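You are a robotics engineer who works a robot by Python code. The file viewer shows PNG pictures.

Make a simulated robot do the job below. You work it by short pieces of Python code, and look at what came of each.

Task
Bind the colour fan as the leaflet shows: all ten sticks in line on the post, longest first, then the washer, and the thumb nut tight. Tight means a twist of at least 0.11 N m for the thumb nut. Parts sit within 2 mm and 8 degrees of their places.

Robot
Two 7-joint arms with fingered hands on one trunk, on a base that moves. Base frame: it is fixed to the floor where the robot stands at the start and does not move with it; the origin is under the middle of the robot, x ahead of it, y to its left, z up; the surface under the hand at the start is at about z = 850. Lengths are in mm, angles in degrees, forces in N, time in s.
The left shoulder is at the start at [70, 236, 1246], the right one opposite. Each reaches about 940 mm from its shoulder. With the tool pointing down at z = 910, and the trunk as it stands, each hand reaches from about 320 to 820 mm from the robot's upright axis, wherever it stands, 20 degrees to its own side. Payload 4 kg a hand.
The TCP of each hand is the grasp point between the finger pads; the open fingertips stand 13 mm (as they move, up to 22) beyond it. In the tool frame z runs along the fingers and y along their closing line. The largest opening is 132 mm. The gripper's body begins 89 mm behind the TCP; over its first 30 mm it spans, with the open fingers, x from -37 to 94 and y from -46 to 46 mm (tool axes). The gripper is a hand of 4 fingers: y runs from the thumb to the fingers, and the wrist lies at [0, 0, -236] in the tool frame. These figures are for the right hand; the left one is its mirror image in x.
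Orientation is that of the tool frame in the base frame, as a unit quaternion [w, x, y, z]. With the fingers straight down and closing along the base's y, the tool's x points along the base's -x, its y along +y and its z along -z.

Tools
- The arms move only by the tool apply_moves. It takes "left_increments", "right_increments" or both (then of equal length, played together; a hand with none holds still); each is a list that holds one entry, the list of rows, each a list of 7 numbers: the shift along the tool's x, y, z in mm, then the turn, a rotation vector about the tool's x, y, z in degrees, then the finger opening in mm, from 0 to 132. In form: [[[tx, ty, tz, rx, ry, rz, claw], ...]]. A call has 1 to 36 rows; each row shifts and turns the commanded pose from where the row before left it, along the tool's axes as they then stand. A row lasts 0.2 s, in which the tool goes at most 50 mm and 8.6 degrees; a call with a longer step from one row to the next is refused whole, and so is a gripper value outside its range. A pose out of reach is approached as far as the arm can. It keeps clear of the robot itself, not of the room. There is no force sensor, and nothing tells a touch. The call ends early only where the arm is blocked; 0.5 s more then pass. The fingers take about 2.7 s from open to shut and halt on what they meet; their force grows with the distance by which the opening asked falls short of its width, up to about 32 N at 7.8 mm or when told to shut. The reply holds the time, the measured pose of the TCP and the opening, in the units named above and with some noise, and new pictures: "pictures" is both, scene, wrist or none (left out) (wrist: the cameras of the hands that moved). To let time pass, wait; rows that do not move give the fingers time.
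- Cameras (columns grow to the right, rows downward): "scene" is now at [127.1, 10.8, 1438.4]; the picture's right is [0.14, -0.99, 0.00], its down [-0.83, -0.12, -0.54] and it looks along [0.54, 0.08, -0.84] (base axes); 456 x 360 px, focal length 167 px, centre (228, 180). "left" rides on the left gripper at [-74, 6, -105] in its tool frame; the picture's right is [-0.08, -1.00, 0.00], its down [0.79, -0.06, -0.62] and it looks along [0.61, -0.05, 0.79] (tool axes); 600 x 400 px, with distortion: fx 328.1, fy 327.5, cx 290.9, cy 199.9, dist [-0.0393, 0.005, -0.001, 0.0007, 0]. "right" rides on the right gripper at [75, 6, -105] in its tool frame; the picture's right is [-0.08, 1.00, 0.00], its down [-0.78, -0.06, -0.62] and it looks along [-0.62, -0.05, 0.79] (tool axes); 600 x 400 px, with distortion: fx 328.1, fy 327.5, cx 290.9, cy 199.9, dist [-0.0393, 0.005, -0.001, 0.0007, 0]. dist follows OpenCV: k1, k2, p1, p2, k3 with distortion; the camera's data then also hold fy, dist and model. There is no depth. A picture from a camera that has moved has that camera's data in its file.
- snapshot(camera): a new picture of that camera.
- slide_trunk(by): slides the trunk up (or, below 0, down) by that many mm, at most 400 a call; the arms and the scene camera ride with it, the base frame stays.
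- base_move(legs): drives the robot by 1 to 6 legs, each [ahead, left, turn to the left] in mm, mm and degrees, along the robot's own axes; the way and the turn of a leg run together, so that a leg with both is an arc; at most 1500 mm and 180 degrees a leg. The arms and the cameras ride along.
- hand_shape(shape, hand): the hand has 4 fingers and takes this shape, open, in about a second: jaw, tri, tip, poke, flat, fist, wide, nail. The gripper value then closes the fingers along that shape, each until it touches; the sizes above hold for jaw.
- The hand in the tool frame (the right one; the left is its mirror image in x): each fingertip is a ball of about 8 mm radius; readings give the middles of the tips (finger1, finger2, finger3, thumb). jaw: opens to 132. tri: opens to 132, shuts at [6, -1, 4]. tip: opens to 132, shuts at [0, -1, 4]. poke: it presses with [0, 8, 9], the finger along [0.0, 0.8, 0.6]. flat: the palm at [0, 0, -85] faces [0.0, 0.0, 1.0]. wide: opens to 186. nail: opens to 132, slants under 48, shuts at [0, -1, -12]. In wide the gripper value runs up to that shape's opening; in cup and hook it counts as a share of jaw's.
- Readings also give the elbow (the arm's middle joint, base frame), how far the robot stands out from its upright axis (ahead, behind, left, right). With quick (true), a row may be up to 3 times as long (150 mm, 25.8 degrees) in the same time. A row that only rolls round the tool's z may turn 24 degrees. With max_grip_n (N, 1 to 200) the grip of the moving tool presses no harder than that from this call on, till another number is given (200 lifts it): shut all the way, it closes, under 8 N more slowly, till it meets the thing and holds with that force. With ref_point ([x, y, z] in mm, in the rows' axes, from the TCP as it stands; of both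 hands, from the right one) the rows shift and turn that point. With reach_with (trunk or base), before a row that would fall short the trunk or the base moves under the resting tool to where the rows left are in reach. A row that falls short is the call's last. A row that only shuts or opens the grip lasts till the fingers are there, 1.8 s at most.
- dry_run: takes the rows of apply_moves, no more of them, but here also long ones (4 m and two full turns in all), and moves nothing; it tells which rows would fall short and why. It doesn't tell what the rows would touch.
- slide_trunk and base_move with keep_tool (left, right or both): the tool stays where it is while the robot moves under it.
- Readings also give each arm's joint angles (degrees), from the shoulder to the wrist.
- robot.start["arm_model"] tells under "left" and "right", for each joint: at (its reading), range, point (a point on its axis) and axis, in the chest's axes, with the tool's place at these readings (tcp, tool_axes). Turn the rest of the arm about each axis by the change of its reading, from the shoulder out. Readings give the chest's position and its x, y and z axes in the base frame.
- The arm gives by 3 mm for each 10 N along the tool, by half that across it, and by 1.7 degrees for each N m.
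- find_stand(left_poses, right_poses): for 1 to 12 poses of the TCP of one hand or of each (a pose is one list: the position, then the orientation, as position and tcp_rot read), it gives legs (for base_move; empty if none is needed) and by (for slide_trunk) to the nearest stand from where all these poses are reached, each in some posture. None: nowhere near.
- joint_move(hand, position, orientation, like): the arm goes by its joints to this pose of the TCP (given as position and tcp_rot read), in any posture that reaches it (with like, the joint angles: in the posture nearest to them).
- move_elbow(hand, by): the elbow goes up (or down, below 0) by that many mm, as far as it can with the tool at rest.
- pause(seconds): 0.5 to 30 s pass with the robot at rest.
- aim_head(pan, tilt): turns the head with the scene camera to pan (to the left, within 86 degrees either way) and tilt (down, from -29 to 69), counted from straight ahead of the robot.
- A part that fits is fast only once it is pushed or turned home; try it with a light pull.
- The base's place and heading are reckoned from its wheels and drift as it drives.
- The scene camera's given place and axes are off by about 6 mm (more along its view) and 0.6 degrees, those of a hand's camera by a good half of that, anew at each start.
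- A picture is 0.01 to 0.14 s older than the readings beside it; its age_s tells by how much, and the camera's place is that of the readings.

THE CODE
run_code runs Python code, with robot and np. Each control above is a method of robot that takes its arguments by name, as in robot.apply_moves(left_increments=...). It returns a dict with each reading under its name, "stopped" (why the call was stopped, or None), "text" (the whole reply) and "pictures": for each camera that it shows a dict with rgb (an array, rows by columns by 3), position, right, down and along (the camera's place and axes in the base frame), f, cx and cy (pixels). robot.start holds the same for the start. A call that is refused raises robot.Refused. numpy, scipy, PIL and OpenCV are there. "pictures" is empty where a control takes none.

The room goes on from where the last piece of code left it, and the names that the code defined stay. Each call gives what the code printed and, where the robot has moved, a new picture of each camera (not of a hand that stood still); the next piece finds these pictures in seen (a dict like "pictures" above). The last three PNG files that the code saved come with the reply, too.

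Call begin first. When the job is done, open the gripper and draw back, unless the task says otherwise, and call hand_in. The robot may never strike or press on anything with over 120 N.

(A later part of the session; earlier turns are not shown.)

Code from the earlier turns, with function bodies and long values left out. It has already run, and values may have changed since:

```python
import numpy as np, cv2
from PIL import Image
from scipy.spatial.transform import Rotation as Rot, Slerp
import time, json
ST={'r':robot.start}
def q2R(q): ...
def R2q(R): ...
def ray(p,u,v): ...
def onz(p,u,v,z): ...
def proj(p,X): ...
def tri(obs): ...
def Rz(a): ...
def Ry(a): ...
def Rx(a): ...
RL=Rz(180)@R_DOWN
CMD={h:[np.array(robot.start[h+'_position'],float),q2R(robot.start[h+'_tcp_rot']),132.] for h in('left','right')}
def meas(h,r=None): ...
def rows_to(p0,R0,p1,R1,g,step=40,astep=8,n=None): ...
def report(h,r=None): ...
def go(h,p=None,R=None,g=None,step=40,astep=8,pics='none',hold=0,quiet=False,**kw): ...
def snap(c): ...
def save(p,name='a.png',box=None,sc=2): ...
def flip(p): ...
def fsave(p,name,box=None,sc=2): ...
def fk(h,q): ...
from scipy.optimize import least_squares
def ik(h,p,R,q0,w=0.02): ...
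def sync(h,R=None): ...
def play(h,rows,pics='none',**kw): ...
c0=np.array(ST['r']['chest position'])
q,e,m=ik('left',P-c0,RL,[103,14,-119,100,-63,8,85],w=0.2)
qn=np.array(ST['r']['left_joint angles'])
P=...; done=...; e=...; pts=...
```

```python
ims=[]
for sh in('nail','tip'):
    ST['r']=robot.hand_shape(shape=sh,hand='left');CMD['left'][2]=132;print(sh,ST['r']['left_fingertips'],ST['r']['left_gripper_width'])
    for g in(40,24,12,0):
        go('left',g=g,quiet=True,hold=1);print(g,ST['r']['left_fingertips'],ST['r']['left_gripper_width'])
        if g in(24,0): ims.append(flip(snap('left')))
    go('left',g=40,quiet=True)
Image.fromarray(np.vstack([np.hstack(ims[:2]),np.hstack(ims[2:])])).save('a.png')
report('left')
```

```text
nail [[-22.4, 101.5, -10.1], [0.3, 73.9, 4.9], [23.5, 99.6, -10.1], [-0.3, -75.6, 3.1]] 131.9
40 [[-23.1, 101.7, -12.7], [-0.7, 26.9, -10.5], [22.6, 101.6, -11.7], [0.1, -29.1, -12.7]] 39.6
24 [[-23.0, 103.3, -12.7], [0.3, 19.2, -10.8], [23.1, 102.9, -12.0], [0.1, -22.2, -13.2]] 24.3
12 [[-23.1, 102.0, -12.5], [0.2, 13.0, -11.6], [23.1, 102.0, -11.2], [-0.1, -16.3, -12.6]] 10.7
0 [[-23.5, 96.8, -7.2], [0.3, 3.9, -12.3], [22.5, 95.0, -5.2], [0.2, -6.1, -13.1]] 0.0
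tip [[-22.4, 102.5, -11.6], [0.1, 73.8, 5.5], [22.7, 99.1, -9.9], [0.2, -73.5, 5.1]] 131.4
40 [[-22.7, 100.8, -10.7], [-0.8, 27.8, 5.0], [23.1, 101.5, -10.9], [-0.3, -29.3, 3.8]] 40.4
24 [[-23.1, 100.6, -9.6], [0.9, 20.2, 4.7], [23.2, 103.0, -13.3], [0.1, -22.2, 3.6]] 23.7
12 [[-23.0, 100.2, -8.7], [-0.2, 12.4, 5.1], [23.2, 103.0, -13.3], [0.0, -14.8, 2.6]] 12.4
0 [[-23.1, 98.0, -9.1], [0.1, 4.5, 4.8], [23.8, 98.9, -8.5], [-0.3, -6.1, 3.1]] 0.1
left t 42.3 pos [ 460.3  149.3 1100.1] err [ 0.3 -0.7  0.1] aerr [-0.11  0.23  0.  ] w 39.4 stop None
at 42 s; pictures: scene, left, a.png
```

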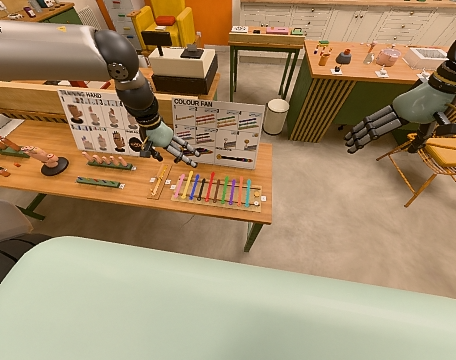

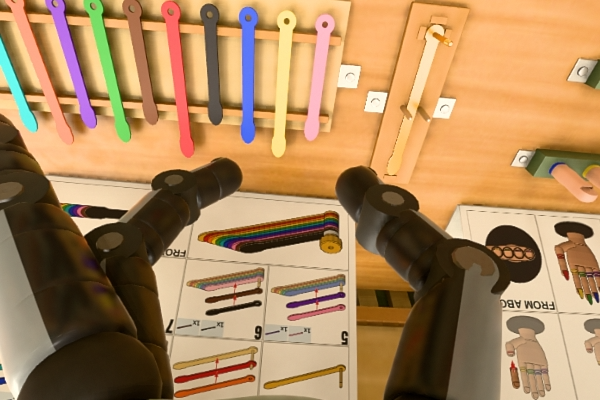

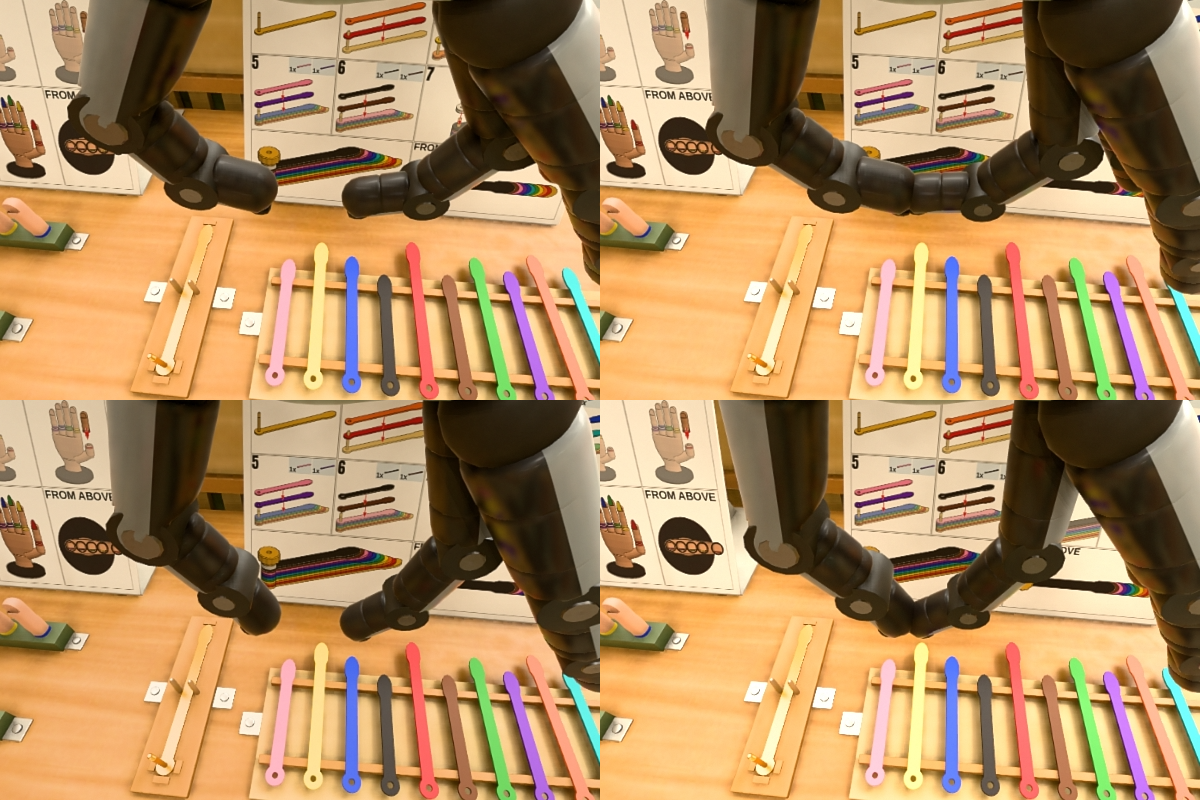

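```python
V={}
def view(name,p,R=None,h='left',**kw):
    go(h,p,R,hold=1,**kw);pic=snap(h);pic['tcp']=meas(h);pic['cmd']=(CMD[h][0].copy(),CMD[h][1].copy());V[name]=pic;return pic
go('left',g=70,quiet=True)
fsave(view('j1',[455,287,950],RL),'a.png')
fsave(view('j2',[420,287,935],RL),'b.png')
fsave(view('j3',[455,215,950],RL),'c.png')
```

```text
left t 45.2 pos [454.2 286.5 949.3] err [-0.8 -0.5 -0.7] aerr [-0.11  0.23  0.  ] w 68.6 stop None
left t 46.0 pos [421.6 287.6 932.9] err [ 1.6  0.6 -2.1] aerr [-0.11  0.23  0.  ] w 68.6 stop None
left t 47.1 pos [454.7 216.7 949.9] err [-0.3  1.7 -0.1] aerr [-0.11  0.23  0.11] w 68.6 stop None
at 47 s; pictures: scene, left, a.png, b.png, c.png
```

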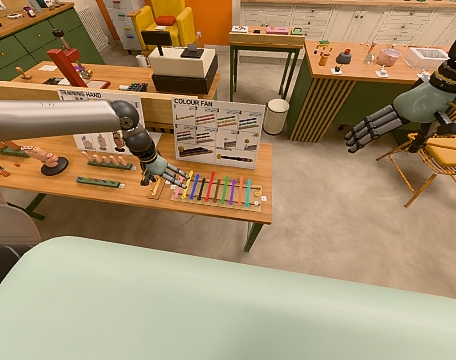

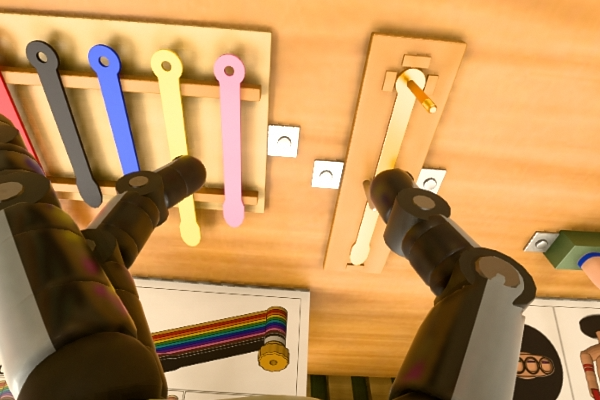

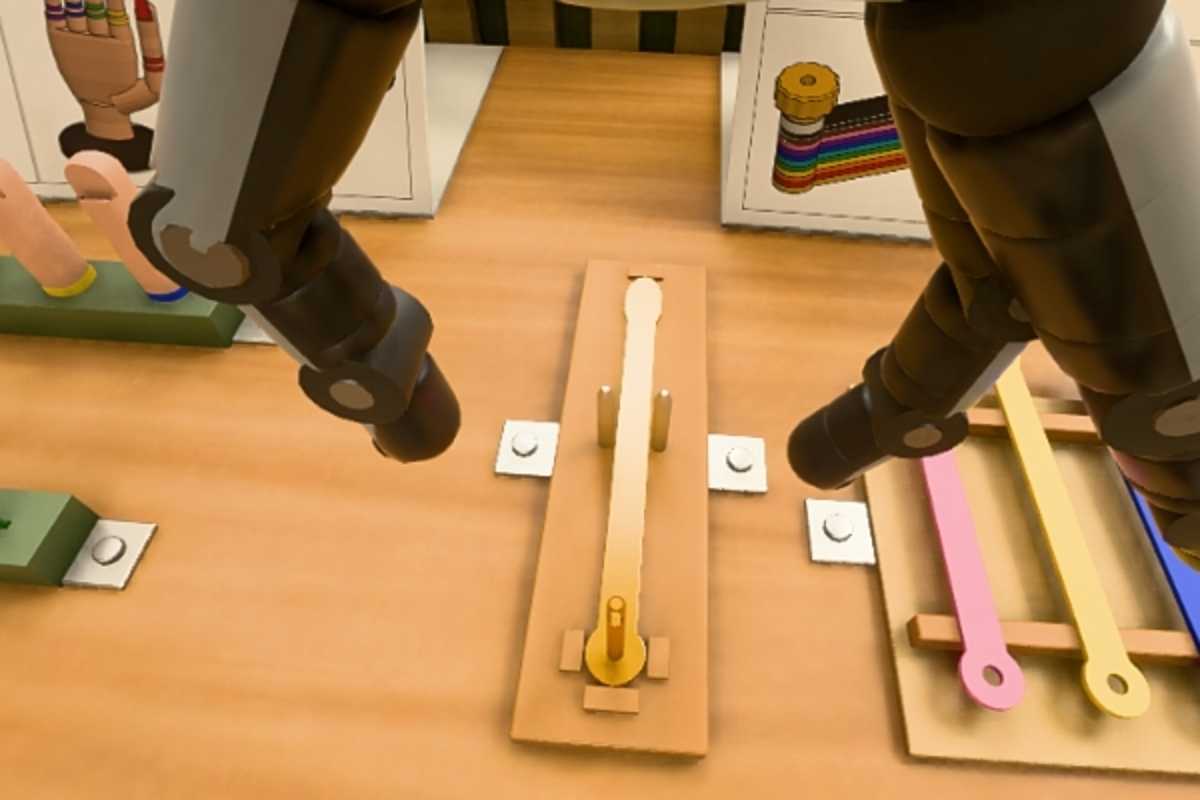

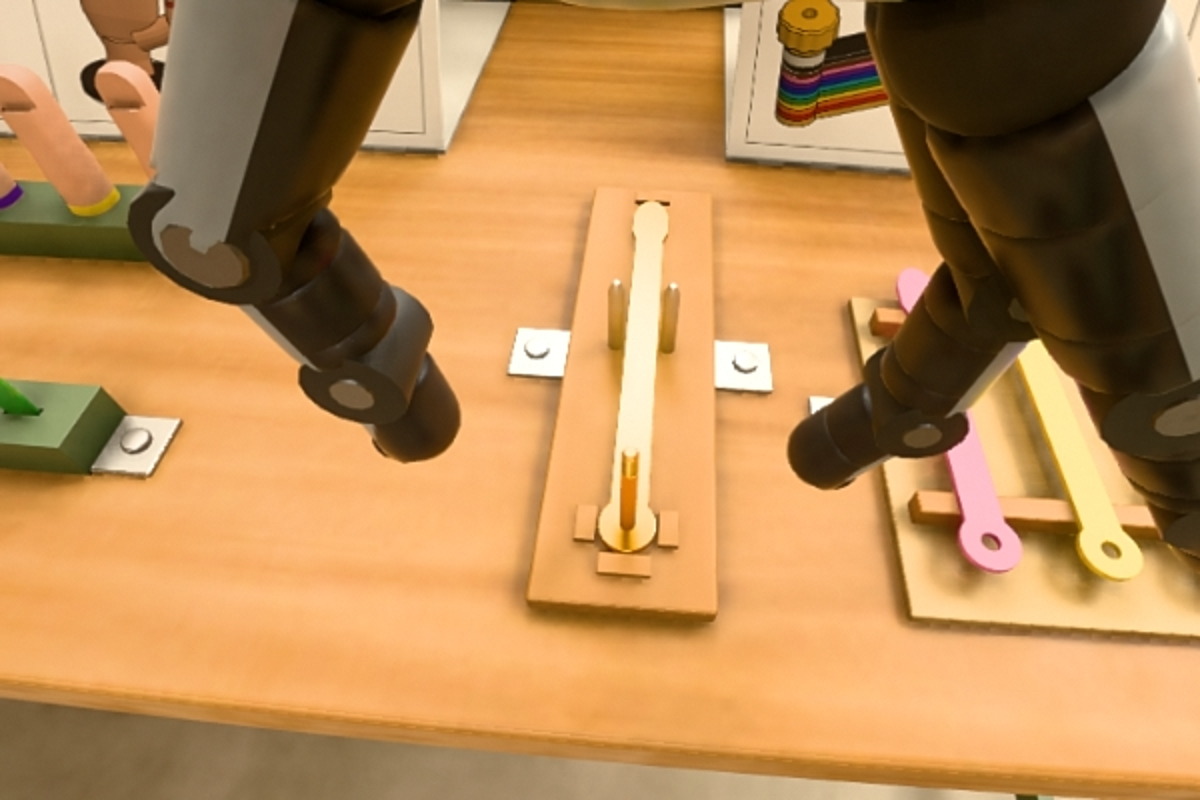

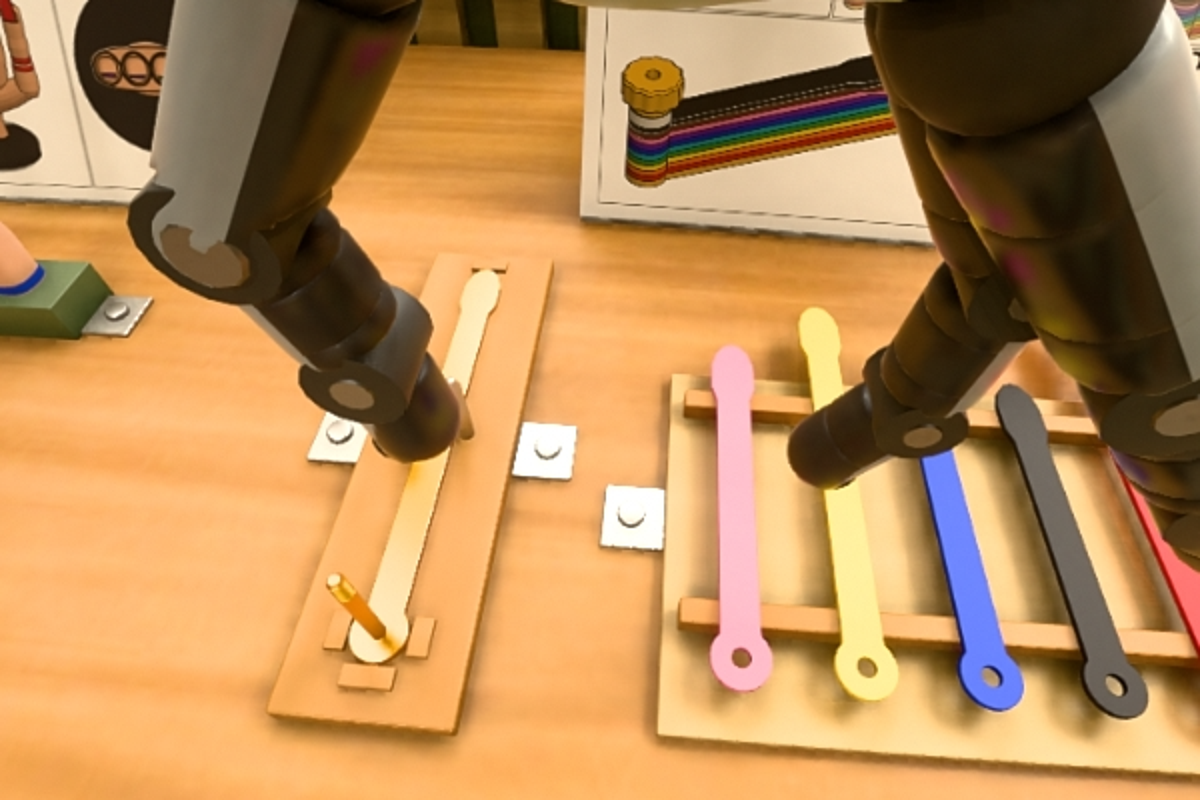

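```python
for i in range(5):
    ST['r']=robot.pause(seconds=0.5);report('left');print('   ',ST['r']['chest position'],ST['r']['robot x, y, heading'])
def view(name,p,R=None,h='left',wait=1.0,**kw):
    go(h,p,R,quiet=True,**kw);ST['r']=robot.pause(seconds=wait);report(h);pic=snap(h);pic['tcp']=meas(h);pic['cmd']=(CMD[h][0].copy(),CMD[h][1].copy());V[name]=pic;return pic
go('left',g=110,quiet=True)
view('j3',[455,225,950],RL)
view('j1',[455,287,950],RL)
view('j2',[410,287,925],RL)
view('j4',[440,330,950],RL)
view('j5',[470,270,950],Rz(45)@RL)
view('j6',[455,270,950],Rz(-30)@RL)
ims=[flip(V[k]) for k in('j1','j2','j3','j4','j5','j6')]
Image.fromarray(np.vstack([np.hstack(ims[:2]),np.hstack(ims[2:4]),np.hstack(ims[4:])])).save('a.png')
print(ST['r']['left_joint angles'])
```

```text
left t 47.6 pos [454.9 216.4 949.8] err [-0.1  1.4 -0.2] aerr [-0.11  0.23  0.  ] w 68.6 stop None
    [3.9, -120.0, 1344.5] [-1.7, -118.4, -0.4]
left t 48.1 pos [455.  216.5 949.8] err [-0.   1.5 -0.2] aerr [-0.11  0.23  0.  ] w 68.6 stop None
    [3.9, -120.0, 1344.5] [-1.7, -118.4, -0.4]
left t 48.6 pos [455.  216.6 949.8] err [-0.   1.6 -0.2] aerr [-0.11  0.23  0.  ] w 68.6 stop None
    [3.9, -119.9, 1344.5] [-1.7, -118.4, -0.4]
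left t 49.1 pos [454.9 216.6 949.8] err [-0.1  1.6 -0.2] aerr [-0.11  0.23  0.  ] w 68.6 stop None
    [3.9, -119.9, 1344.5] [-1.7, -118.4, -0.4]
left t 49.7 pos [455.  216.6 949.8] err [-0.   1.6 -0.2] aerr [-0.11  0.23  0.  ] w 68.6 stop None
    [3.9, -119.9, 1344.5] [-1.7, -118.4, -0.4]
left t 52.8 pos [455.5 225.5 950.4] err [0.5 0.5 0.4] aerr [-0.11  0.23  0.  ] w 110.0 stop None
left t 54.7 pos [455.2 284.9 947.9] err [ 0.2 -2.1 -2.1] aerr [-0.11  0.23  0.  ] w 110.0 stop None
left t 56.6 pos [408.8 286.1 923.1] err [-1.2 -0.9 -1.9] aerr [-0.11  0.23  0.  ] w 110.0 stop None
left t 58.4 pos [439.5 327.7 948.5] err [-0.5 -2.3 -1.5] aerr [-0.11  0.23  0.  ] w 110.0 stop None
left t 60.9 pos [470.4 270.3 948.8] err [ 0.4  0.3 -1.2] aerr [ 0.02  0.26 -0.08] w 110.0 stop None
left t 64.4 pos [456.  269.3 949.5] err [ 1.  -0.7 -0.5] aerr [-0.05  0.25 -0.02] w 110.0 stop None
[103.8, 65.3, -124.1, 108.2, -67.7, -1.0, 11.1]
at 64 s; pictures: scene, left, a.png
```

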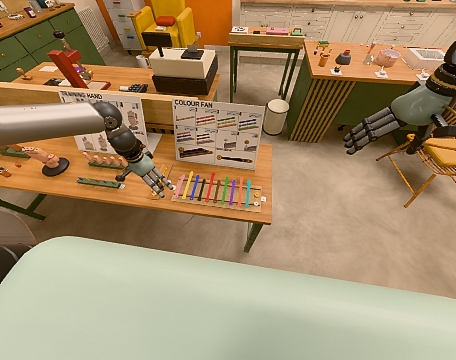

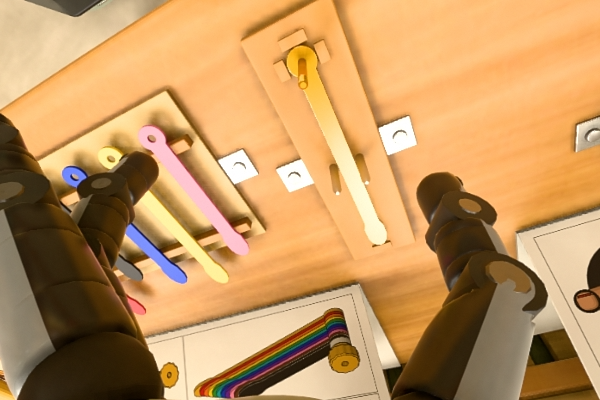

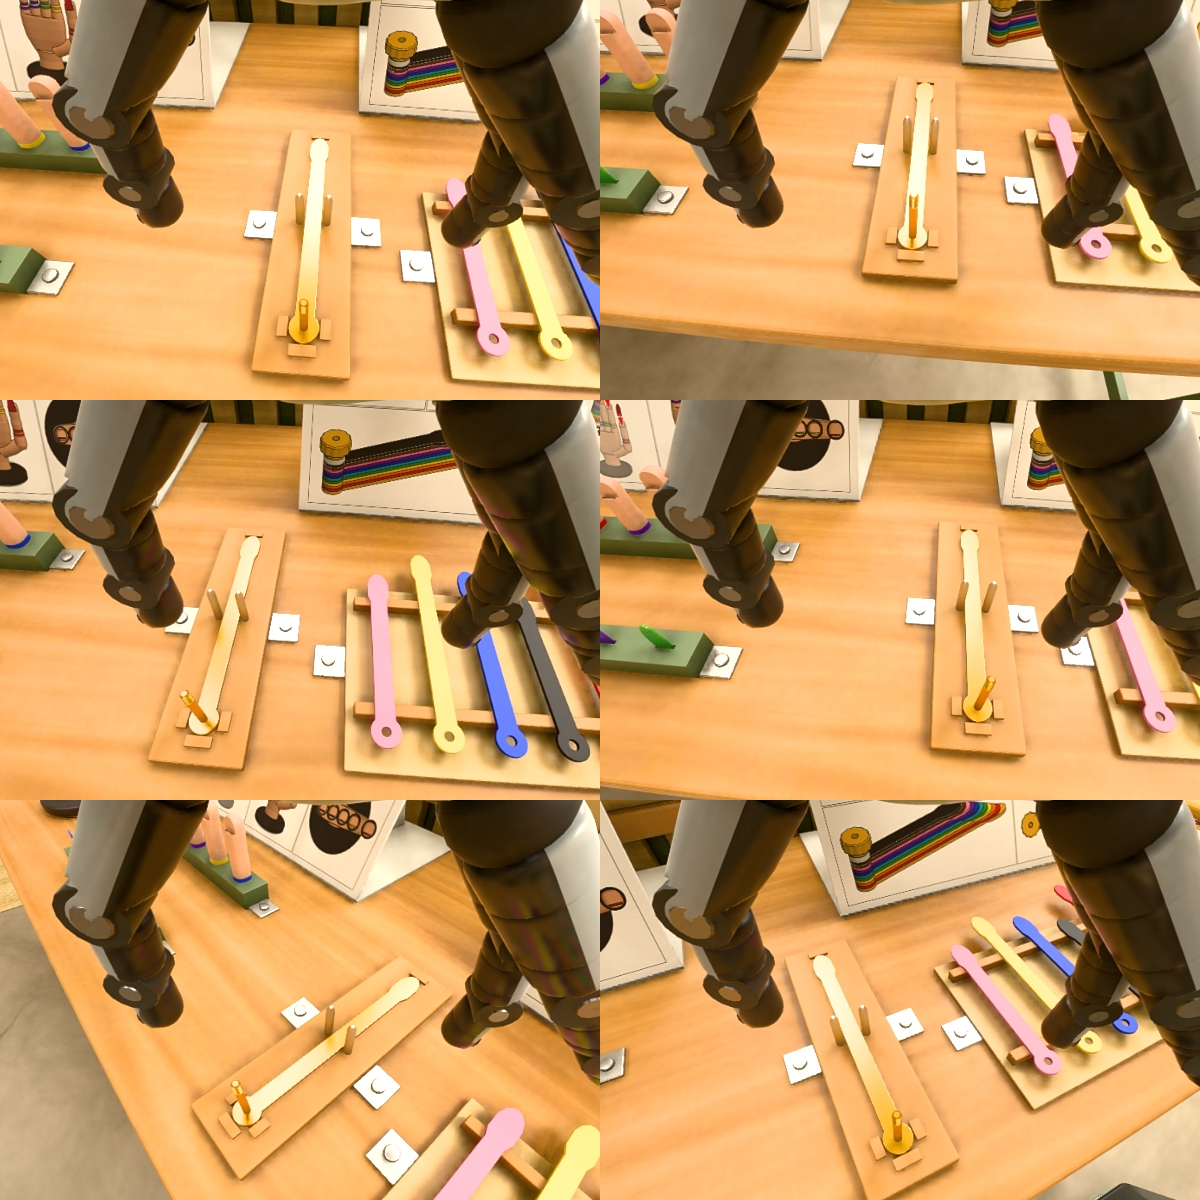

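```python
from PIL import ImageDraw
def crop(p,c,half=30,sc=8,marks=(),fl=True,grid=10):
    # returns upright (rotated 180) crop, labelled in raw pixel coordinates
    im=p['rgb'];H,W=im.shape[:2]
    hx,hy=(half,half) if np.isscalar(half) else half
    x0=int(round(c[0]))-hx;y0=int(round(c[1]))-hy
    pad=cv2.copyMakeBorder(im,200,200,200,200,cv2.BORDER_CONSTANT)
    sub=pad[y0+200:y0+200+2*hy,x0+200:x0+200+2*hx]
    big=cv2.resize(sub,None,fx=sc,fy=sc,interpolation=cv2.INTER_CUBIC)
    if fl: big=np.ascontiguousarray(big[::-1,::-1])
    I=Image.fromarray(big);D=ImageDraw.Draw(I)
    def tp(u,v):
        x=(u-x0+.5)*sc;y=(v-y0+.5)*sc
        return (2*hx*sc-x,2*hy*sc-y) if fl else (x,y)
    if grid:
        for u in range(-(-x0//grid)*grid,x0+2*hx,grid):
            x,_=tp(u,0);D.line([(x,0),(x,8)],fill=(0,0,255));D.text((x+2,8),str(u),fill=(0,0,255))
        for v in range(-(-y0//grid)*grid,y0+2*hy,grid):
            _,y=tp(0,v);D.line([(0,y),(8,y)],fill=(0,0,255));D.text((10,y-5),str(v),fill=(0,0,255))
    for m in marks:
        col=m[1] if isinstance(m,tuple) else (0,255,0)
        pts=np.atleast_2d(m[0] if isinstance(m,tuple) else m)
        for u,v in pts:
            x,y=tp(u,v)
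            if len(pts)>4: D.ellipse([x-1,y-1,x+1,y+1],fill=col)
            else: D.line([(x-5,y),(x+5,y)],fill=col);D.line([(x,y-5),(x,y+5)],fill=col)
    return np.array(I)
def sheet(ims,name='a.png',cols=3):
    ims=list(ims)
    while len(ims)%cols: ims.append(np.zeros_like(ims[0]))
    Image.fromarray(np.vstack([np.hstack(ims[i:i+cols]) for i in range(0,len(ims),cols)])).save(name)
J=['j1','j2','j3','j4','j5','j6']
tops=dict(j1=(303.5,301),j2=(314,197),j3=(184,294),j4=(391,279),j5=(235,283),j6=(297,314))
X,res=tri([(V[k],599-u,399-v) for k,(u,v) in tops.items()]);print(X,res)
sheet([crop(V[k],proj(V[k],X-[0,0,15])[0],36,7,[proj(V[k],X)]) for k in J])
```

```text
[437.57 286.53 899.51] [array([ 0.6, -1.8]), array([-0.3,  4.7]), array([ 1. , -1.6]), array([-3. , -0.9]), array([-2.9, -2.4]), array([ 4.7, -3.1])]
at 64 s; pictures: a.png
```

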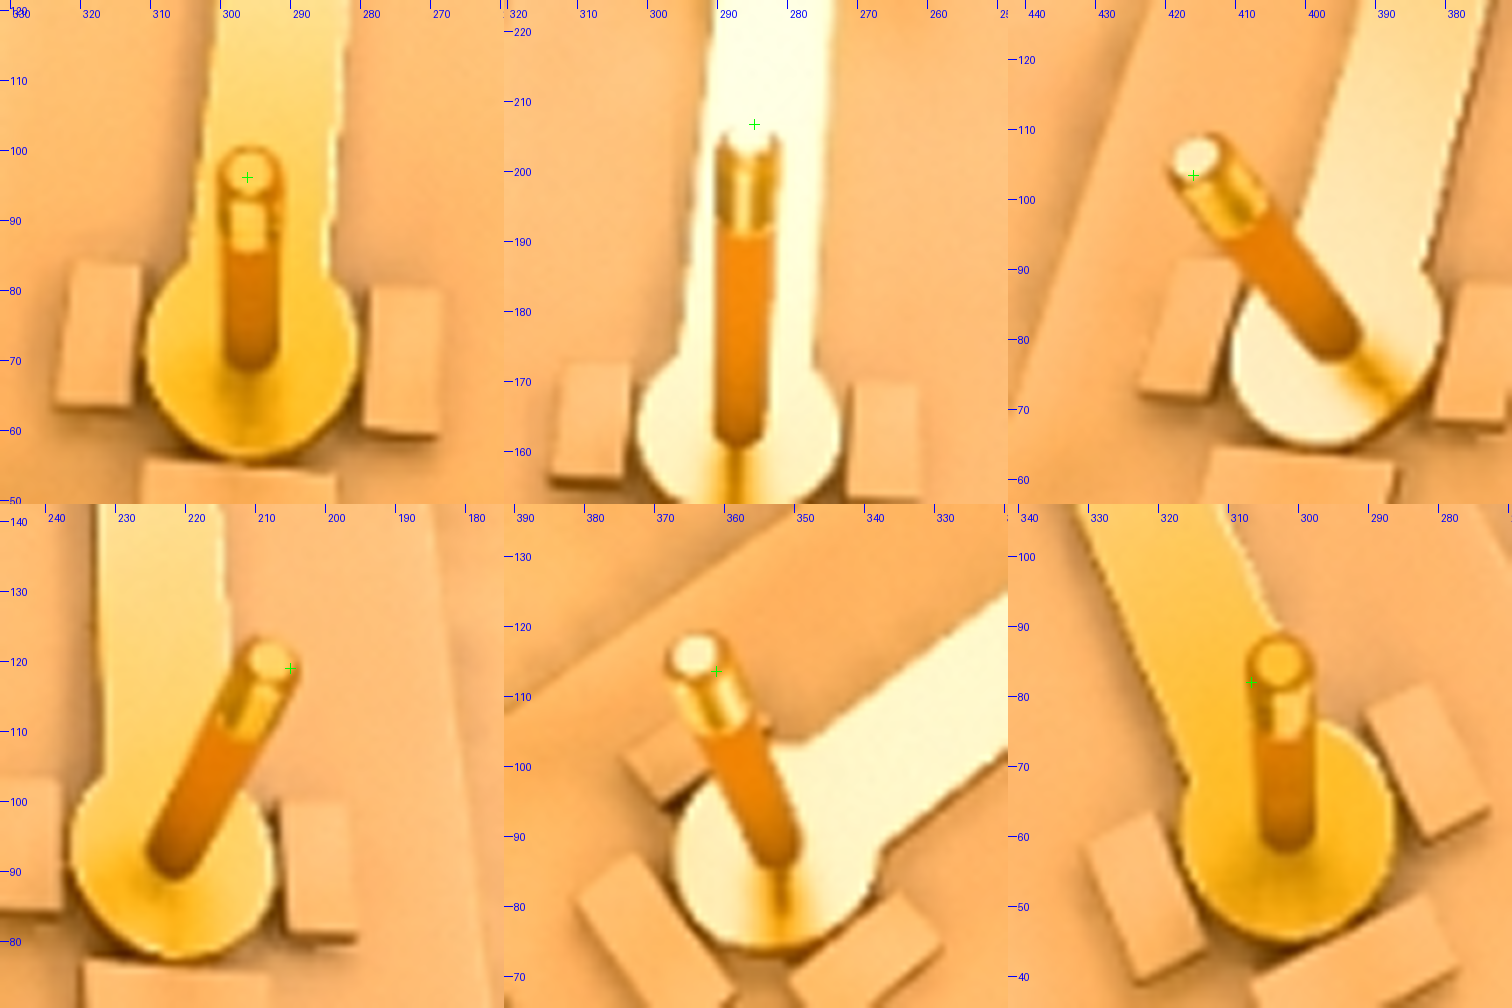

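```python
view('j7',[500,280,960],Ry(20)@RL)
view('j8',[440,270,960],Rx(18)@RL)
view('j9',[440,250,960],Rx(-15)@RL)
for i,y in enumerate((150,80,10,-60,-130,-190)):
    view('k%d'%i,[462,y,955],RL)
view('k6',[430,-190,925],RL)
ims=[flip(V[k]) for k in('k0','k1','k2','k3','k4','k5')]
Image.fromarray(np.vstack([np.hstack(ims[:2]),np.hstack(ims[2:4]),np.hstack(ims[4:])])).save('a.png')
fsave(V['k6'],'b.png')
print(ST['r']['left_joint angles'])
```

```text
left t 66.8 pos [500.5 279.7 959.1] err [ 0.5 -0.3 -0.9] aerr [-0.15 -0.08 -0.21] w 110.0 stop None
left t 69.1 pos [441.1 268.6 958.2] err [ 1.1 -1.4 -1.8] aerr [-0.17  0.19  0.26] w 110.0 stop None
left t 71.7 pos [439.5 250.6 961. ] err [-0.5  0.6  1. ] aerr [ 0.07  0.11 -0.01] w 110.0 stop None
left t 74.2 pos [463.1 149.5 952.2] err [ 1.1 -0.5 -2.8] aerr [-0.11 -0.23  0.  ] w 110.0 stop None
left t 76.2 pos [464.6  77.3 954.2] err [ 2.6 -2.7 -0.8] aerr [-0.   -0.23  0.  ] w 110.0 stop None
left t 78.6 pos [463.5   8.1 953.3] err [ 1.5 -1.9 -1.7] aerr [-0.   -0.23  0.  ] w 110.0 stop None
left t 80.6 pos [460.7 -61.9 954.1] err [-1.3 -1.9 -0.9] aerr [ 0.   -0.    0.11] w 110.0 stop None
left t 82.6 pos [ 461.2 -130.   955.1] err [-0.8 -0.   0.1] aerr [ 0.   -0.    0.11] w 110.0 stop None
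left t 85.0 pos [ 463.  -189.1  955.9] err [1.  0.9 0.9] aerr [0. 0. 0.] w 110.0 stop None
left t 87.4 pos [ 431.4 -190.2  925.8] err [ 1.4 -0.2  0.8] aerr [ 0.   -0.    0.11] w 110.0 stop None
[91.8, -2.1, -112.2, 93.0, -67.7, 0.4, 95.1]
at 87 s; pictures: scene, left, a.png, b.png
```

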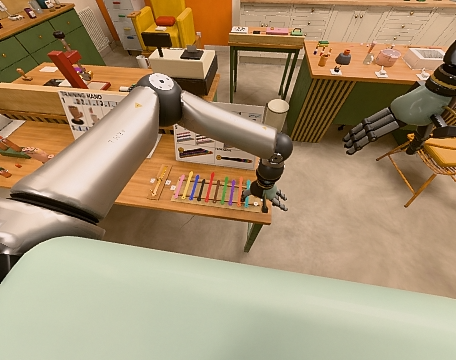

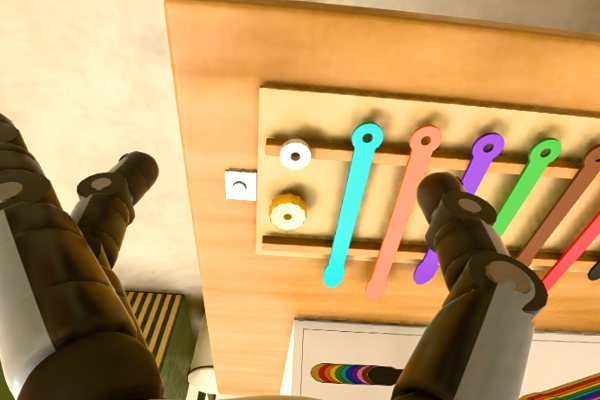

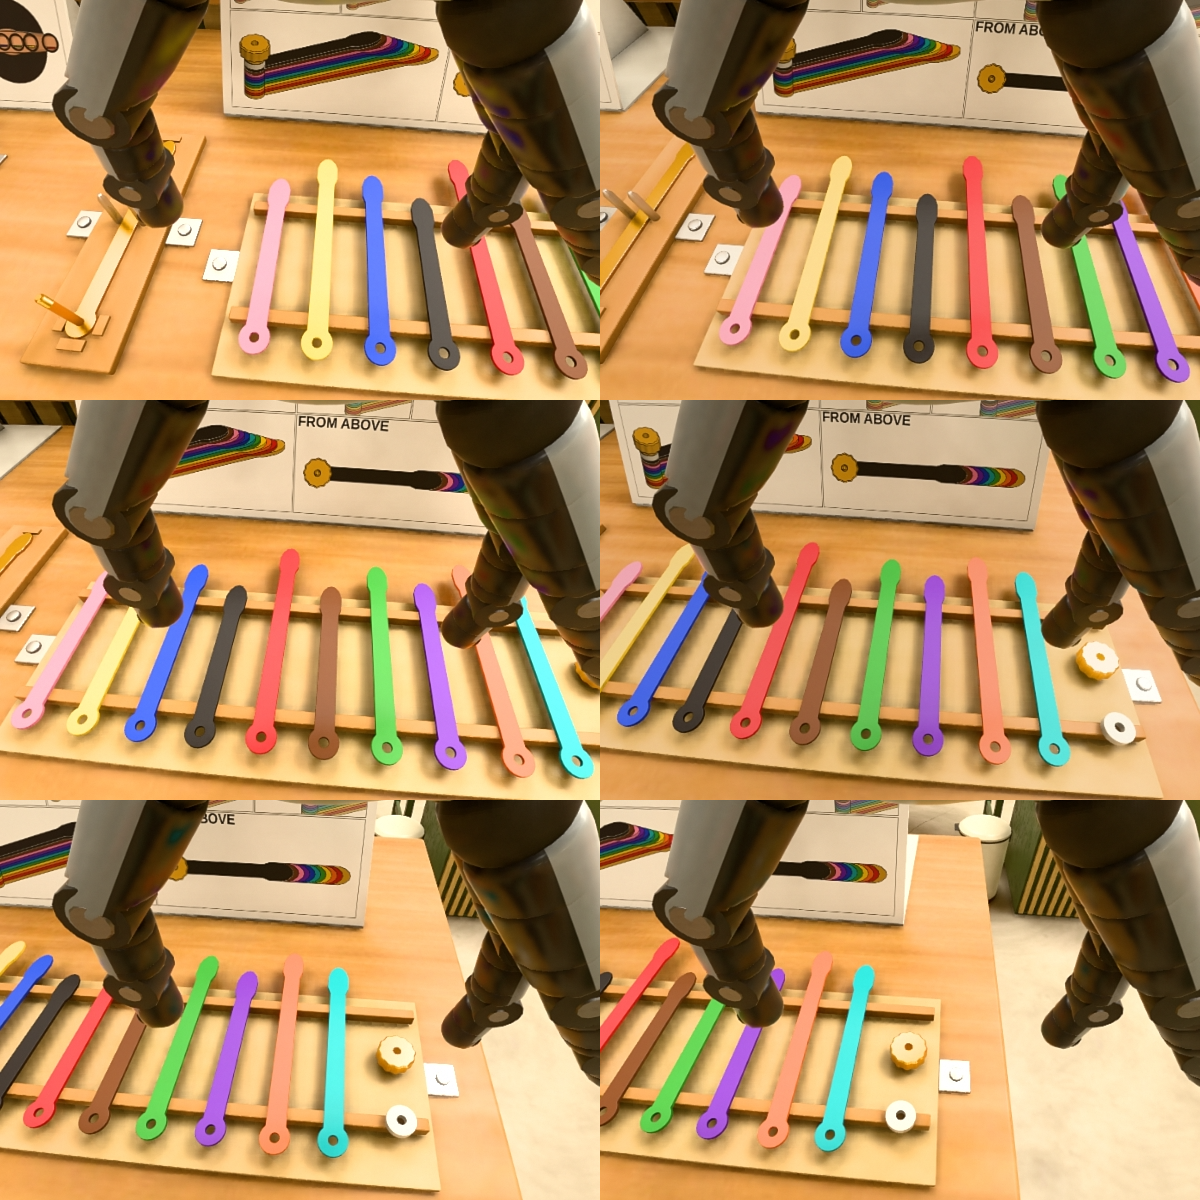

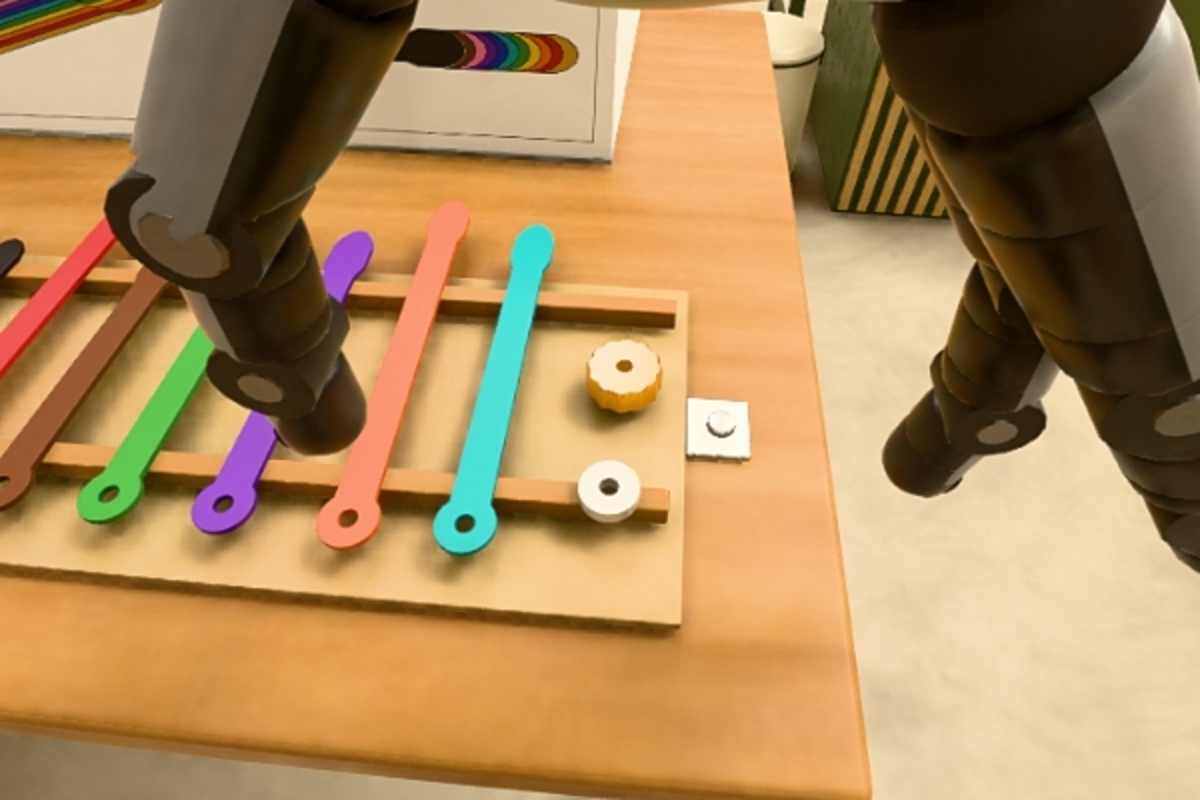

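```python
def rect(p,c,half,res=0.25,z=None):
    # top view patch round c (x up, y left)
    hx,hy=(half,half) if np.isscalar(half) else half
    nx=int(round(2*hx/res))+1;ny=int(round(2*hy/res))+1
    xs=c[0]+hx-np.arange(nx)*res;ys=c[1]+hy-np.arange(ny)*res
    X,Y=np.meshgrid(xs,ys,indexing='ij')
    P=np.stack([X.ravel(),Y.ravel(),np.full(X.size,c[2])],1)
    uv=fproj(p,P).reshape(nx,ny,2).astype(np.float32)
    ok=(uv[...,0]>=0)&(uv[...,0]<=599)&(uv[...,1]>=0)&(uv[...,1]<=399)
    return cv2.remap(p['rgb'],uv[...,0],uv[...,1],cv2.INTER_CUBIC),ok
def fproj(p,X):
    X=np.atleast_2d(X)-p['position']
    z=X@p['along'];x=X@p['right']/z;y=X@p['down']/z
    k1,k2,p1,p2,k3=p.get('dist',np.zeros(5));r2=x*x+y*y;k=1+k1*r2+k2*r2*r2
    xd=x*k+2*p1*x*y+p2*(r2+2*x*x);yd=y*k+p1*(r2+2*y*y)+2*p2*x*y
    return np.stack([p['f']*xd+p['cx'],p.get('fy',p['f'])*yd+p['cy']],1)
def F(u,v): return 599-u,399-v
seeds=[('j1',F(259,222),853),('j1',F(366,230),853),('j1',F(416,265),853),('j1',F(50,274),853),('j1',F(302,350),860),('j1',F(283,326),860),('j1',F(326,329),860),
 ('j1',F(253,371),857),('j1',F(349,378),857),('j1',F(319,146),860),('j1',F(217,107),851),('j1',F(360,112),851),('j1',F(451,379),853),
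 ('k0',F(254,337),866),('k0',F(317,342),866),('k0',F(380,348),866),('k0',F(444,353),866),('k0',F(281,188),866),('k0',F(328,168),866),('k0',F(372,185),866),('k0',F(422,206),866),
 ('k2',F(261,336),866),('k2',F(323,342),866),('k2',F(387,347),866),('k2',F(451,352),866),('k2',F(290,158),866),('k2',F(331,196),866),('k2',F(377,176),866),('k2',F(422,192),866),
 ('k4',F(274,337),866),('k4',F(333,340),866),('k4',F(401,319),868),('k4',F(396,251),868),('k4',F(442,279),853),('k4',F(293,164),866),('k4',F(339,177),866),('k4',F(364,125),851)]
def match_all(VV,seeds,half=9,srch=6,res=0.3,thr=0.88):
    obs=[];X0=[]
    for i,(k,(u,v),z) in enumerate(seeds):
        c=onz(VV[k],u,v,z);X0.append(c)
        T,ok=rect(VV[k],c,half,res);T=cv2.GaussianBlur(T,(0,0),1.0)
        for kk,p in VV.items():
            uv=fproj(p,c)[0]
            if not(15<uv[0]<585 and 15<uv[1]<385): continue
            I,ok=rect(p,c,half+srch,res);I=cv2.GaussianBlur(I,(0,0),1.0)
            m=cv2.matchTemplate(I,T,cv2.TM_CCOEFF_NORMED);_,mx,_,(b,a)=cv2.minMaxLoc(m)
            if mx<thr or a in(0,m.shape[0]-1) or b in(0,m.shape[1]-1): continue
            da=(m[a-1,b]-m[a+1,b])/(2*(m[a-1,b]-2*m[a,b]+m[a+1,b]));db=(m[a,b-1]-m[a,b+1])/(2*(m[a,b-1]-2*m[a,b]+m[a,b+1]))
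            X=c+[-(a+da-(m.shape[0]-1)/2)*res,-(b+db-(m.shape[1]-1)/2)*res,0]
            obs.append((i,kk,*fproj(p,X)[0]))
    return np.array(X0),obs
X0,obs=match_all(V,seeds)
print(len(obs),np.bincount([o[0] for o in obs]))
def corr(p,he,pe=None):
    Rc=np.array([p['right'],p['down'],p['along']]).T
    U,_,Vt=np.linalg.svd(Rc);Rc=U@Vt
    q=dict(p);pos=p['position']+Rc@he[:3];R=Rc@Rot.from_rotvec(he[3:6],degrees=True).as_matrix()
    if pe is not None:
        pos=pos+pe[:3];R=Rot.from_rotvec(pe[3:],degrees=True).as_matrix()@R
    q['position']=pos;q['right'],q['down'],q['along']=R.T
    return q
def BA(VV,X0,obs,sp=0.3,sa=0.06,he0=np.zeros(6)):
    keys=list(VV);n=len(X0);by={k:[o for o in obs if o[1]==k] for k in keys}
    idx={k:np.array([o[0] for o in by[k]],int) for k in keys};uv={k:np.array([o[2:] for o in by[k]]).reshape(-1,2) for k in keys}
    def f(x,det=False):
        he=x[:6];X=x[6:6+3*n].reshape(n,3);pe=x[6+3*n:].reshape(-1,6);r=[]
        for j,k in enumerate(keys):
            if len(idx[k]): r.append((fproj(corr(VV[k],he,pe[j]),X[idx[k]])-uv[k]).ravel()/0.3)
        r=np.concatenate(r)
        if det: return r*0.3
        return np.r_[r,(pe/[sp,sp,sp,sa,sa,sa]).ravel(),he/[4,4,4,.5,.5,.5],((X-X0)/30).ravel()]
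    s=least_squares(f,np.r_[he0,X0.ravel(),np.zeros(6*len(keys))],loss='soft_l1',max_nfev=25)
    r=f(s.x,True);print('rms',np.sqrt(np.mean(r**2)),'med',np.median(np.abs(r)))
    cov=np.linalg.inv(s.jac.T@s.jac);print('he',s.x[:6],'sd',np.sqrt(np.diag(cov))[:6])
    return s.x[:6],s.x[6:6+3*n].reshape(n,3),dict(zip(keys,s.x[6+3*n:].reshape(-1,6)))
t0=time.time()
HE,XX,PE=BA(V,X0,obs);print(time.time()-t0)
for k in PE: print(k,PE[k])
print(XX)
```

```text
167 [5 8 4 5 4 4 3 8 6 9 9 9 7 5 7 3 2 8 5 4 3 2 1 2 3 3 3 3 4 3 4 4 4 3 2 4 4]
rms 0.30470337120932894 med 0.10338716857567931
he [ 1.53  1.95 -2.63  0.47 -0.29 -0.24] sd [0.64 1.44 1.28 0.18 0.09 0.07]
17.290149927139282
j1 [ 0.14 -0.05  0.05  0.01 -0.06  0.02]
j2 [ 0.47 -0.32  0.4  -0.02 -0.08 -0.09]
j3 [-0.55 -0.34  0.18 -0.12  0.02 -0.07]
j4 [ 0.17 -0.68 -0.19 -0.06 -0.   -0.08]
j5 [ 0.19 -0.89  0.28 -0.12 -0.25 -0.11]
j6 [ 0.06  1.35 -0.2   0.03  0.03 -0.01]
j7 [-0.11 -0.2   0.76  0.02 -0.02 -0.01]
j8 [-0.06 -0.15 -0.35 -0.03  0.   -0.07]
j9 [ 1.17  0.11 -1.6   0.05  0.03  0.05]
k0 [ 0.65 -0.42 -0.05 -0.05 -0.   -0.06]
k1 [ 0.09  1.04 -0.06 -0.02  0.12 -0.05]
k2 [-0.36  0.16  1.4   0.09 -0.05  0.09]
k3 [-0.37  0.37  0.92  0.03 -0.01  0.07]
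k4 [ 0.29  0.25 -0.45  0.03  0.04  0.12]
k5 [-1.2   0.32  0.14  0.06  0.03  0.17]
k6 [ 0.59  0.62  0.1   0.09 -0.01  0.26]
[[ 512.24  326.42  853.17]
 [ 511.58  247.62  853.43]
 [ 486.18  214.12  853.35]
 [ 458.7   459.85  853.12]
 [ 424.72  286.51  860.01]
 [ 437.06  298.74  860.01]
 [ 437.31  273.63  859.96]
 [ 412.51  312.96  855.83]
 [ 413.12  259.67  856.09]
 [ 589.67  286.76  860.18]
 [ 647.07  392.69  851.25]
 [ 650.77  249.46  851.97]
 [ 416.94  202.58  853.61]
 [ 437.25  179.31  865.52]
 [ 437.45  143.28  865.44]
 [ 436.86  107.88  865.45]
 [ 436.55   72.78  866.23]
 [ 548.71  178.31  865.48]
 [ 572.04  142.93  866.06]
 [ 557.39  107.76  865.74]
 [ 539.56   71.03  866.2 ]
 [ 437.07   35.31  866.03]
 [ 436.82   -0.13  865.81]
 [ 436.89  -36.22  865.66]
 [ 436.77  -72.31  865.71]
 [ 580.19   34.67  866.55]
 [ 542.73   -0.65  866.08]
 [ 566.05  -37.26  866.49]
 [ 552.54  -71.27  866.28]
 [ 435.73 -110.41  865.71]
 [ 436.92 -144.36  865.29]
 [ 451.42 -183.95  867.68]
 [ 496.93 -184.41  867.83]
 [ 486.06 -218.42  852.84]
 [ 572.99 -106.19  865.75]
 [ 562.15 -144.61  865.49]
 [ 647.15 -168.69  850.54]]
at 87 s; pictures: none, as the robot has not moved
```

```python
def cam(p): return corr(p,HE)
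def toolcam(p):
    q=cam(p);t,R=p['tcp']
    q['position']=R.T@(q['position']-t)
    for k in('right','down','along'): q[k]=R.T@q[k]
    return q
TC=[toolcam(V[k]) for k in V]
TCm=dict(TC[0])
for k in('position','right','down','along'): TCm[k]=np.mean([t[k] for t in TC],0);print(k,TCm[k])
def tc(p): q=dict(TCm);q['rgb']=p['rgb'];return q
def fingerplane(p,x=0):
    ys=np.arange(-60,60,0.2);zs=np.arange(-40,25,0.2);Z,Y=np.meshgrid(zs,ys,indexing='ij')
    uv=fproj(TCm,np.stack([np.full(Z.size,x),Y.ravel(),Z.ravel()],1)).reshape(*Z.shape,2).astype(np.float32)
    im=cv2.remap(p['rgb'],uv[...,0],uv[...,1],cv2.INTER_CUBIC)
    for y in range(-60,60,10): cv2.line(im,(int((y+60)*5),0),(int((y+60)*5),400),(0,255,255) if y else (255,0,0),1)
    for z in range(-40,25,10): cv2.line(im,(0,int((z+40)*5)),(600,int((z+40)*5)),(0,255,255) if z else (255,0,0),1)
    return im
go('left',[440,-100,980],RL)
ims=[]
for sh in('jaw','tip'):
    ST['r']=robot.hand_shape(shape=sh,hand='left');CMD['left'][2]=132
    for g in(20,10):
        go('left',g=g,quiet=True);go('left',g=g,quiet=True,hold=4);print(g,ST['r']['left_fingertips'],ST['r']['left_gripper_width'])
        p=snap('left');ims.append(fingerplane(p));V[sh+str(g)]=p
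sheet(ims,'a.png',2)
sheet([flip(V.pop(k)) for k in('jaw20','jaw10','tip20','tip10')],'b.png',2)
VC={k:corr(V[k],HE,PE[k]) for k in V}
a,_=rect(VC['k2'],[505,0,865.8],(95,100),0.2)
Image.fromarray(a).save('c.png')
```

```text
position [ -74.95    3.3  -107.97]
right [-0.08 -1.    0.01]
down [ 0.79 -0.07 -0.61]
along [ 0.61 -0.04  0.79]
left t 88.5 pos [ 438.2 -100.3  980.2] err [-1.8 -0.3  0.2] aerr [-0.11 -0.11  0.  ] w 110.0 stop None
20 [[-23.1, 17.6, 5.1], [-0.1, 18.3, 5.8], [23.0, 17.7, 4.4], [-0.7, -19.0, 2.6]] 21.2
10 [[-22.2, 12.6, 4.7], [-0.3, 13.1, 4.7], [22.9, 12.7, 5.6], [1.1, -14.4, 4.1]] 10.0
20 [[-23.2, 102.5, -12.2], [-0.3, 17.3, 4.6], [22.3, 102.7, -12.2], [0.4, -19.2, 2.6]] 20.5
10 [[-22.0, 102.6, -12.3], [-0.2, 13.5, 5.5], [24.1, 98.7, -9.4], [-0.2, -13.5, 3.7]] 9.8
at 103 s; pictures: scene, left, a.png, b.png, c.png
```

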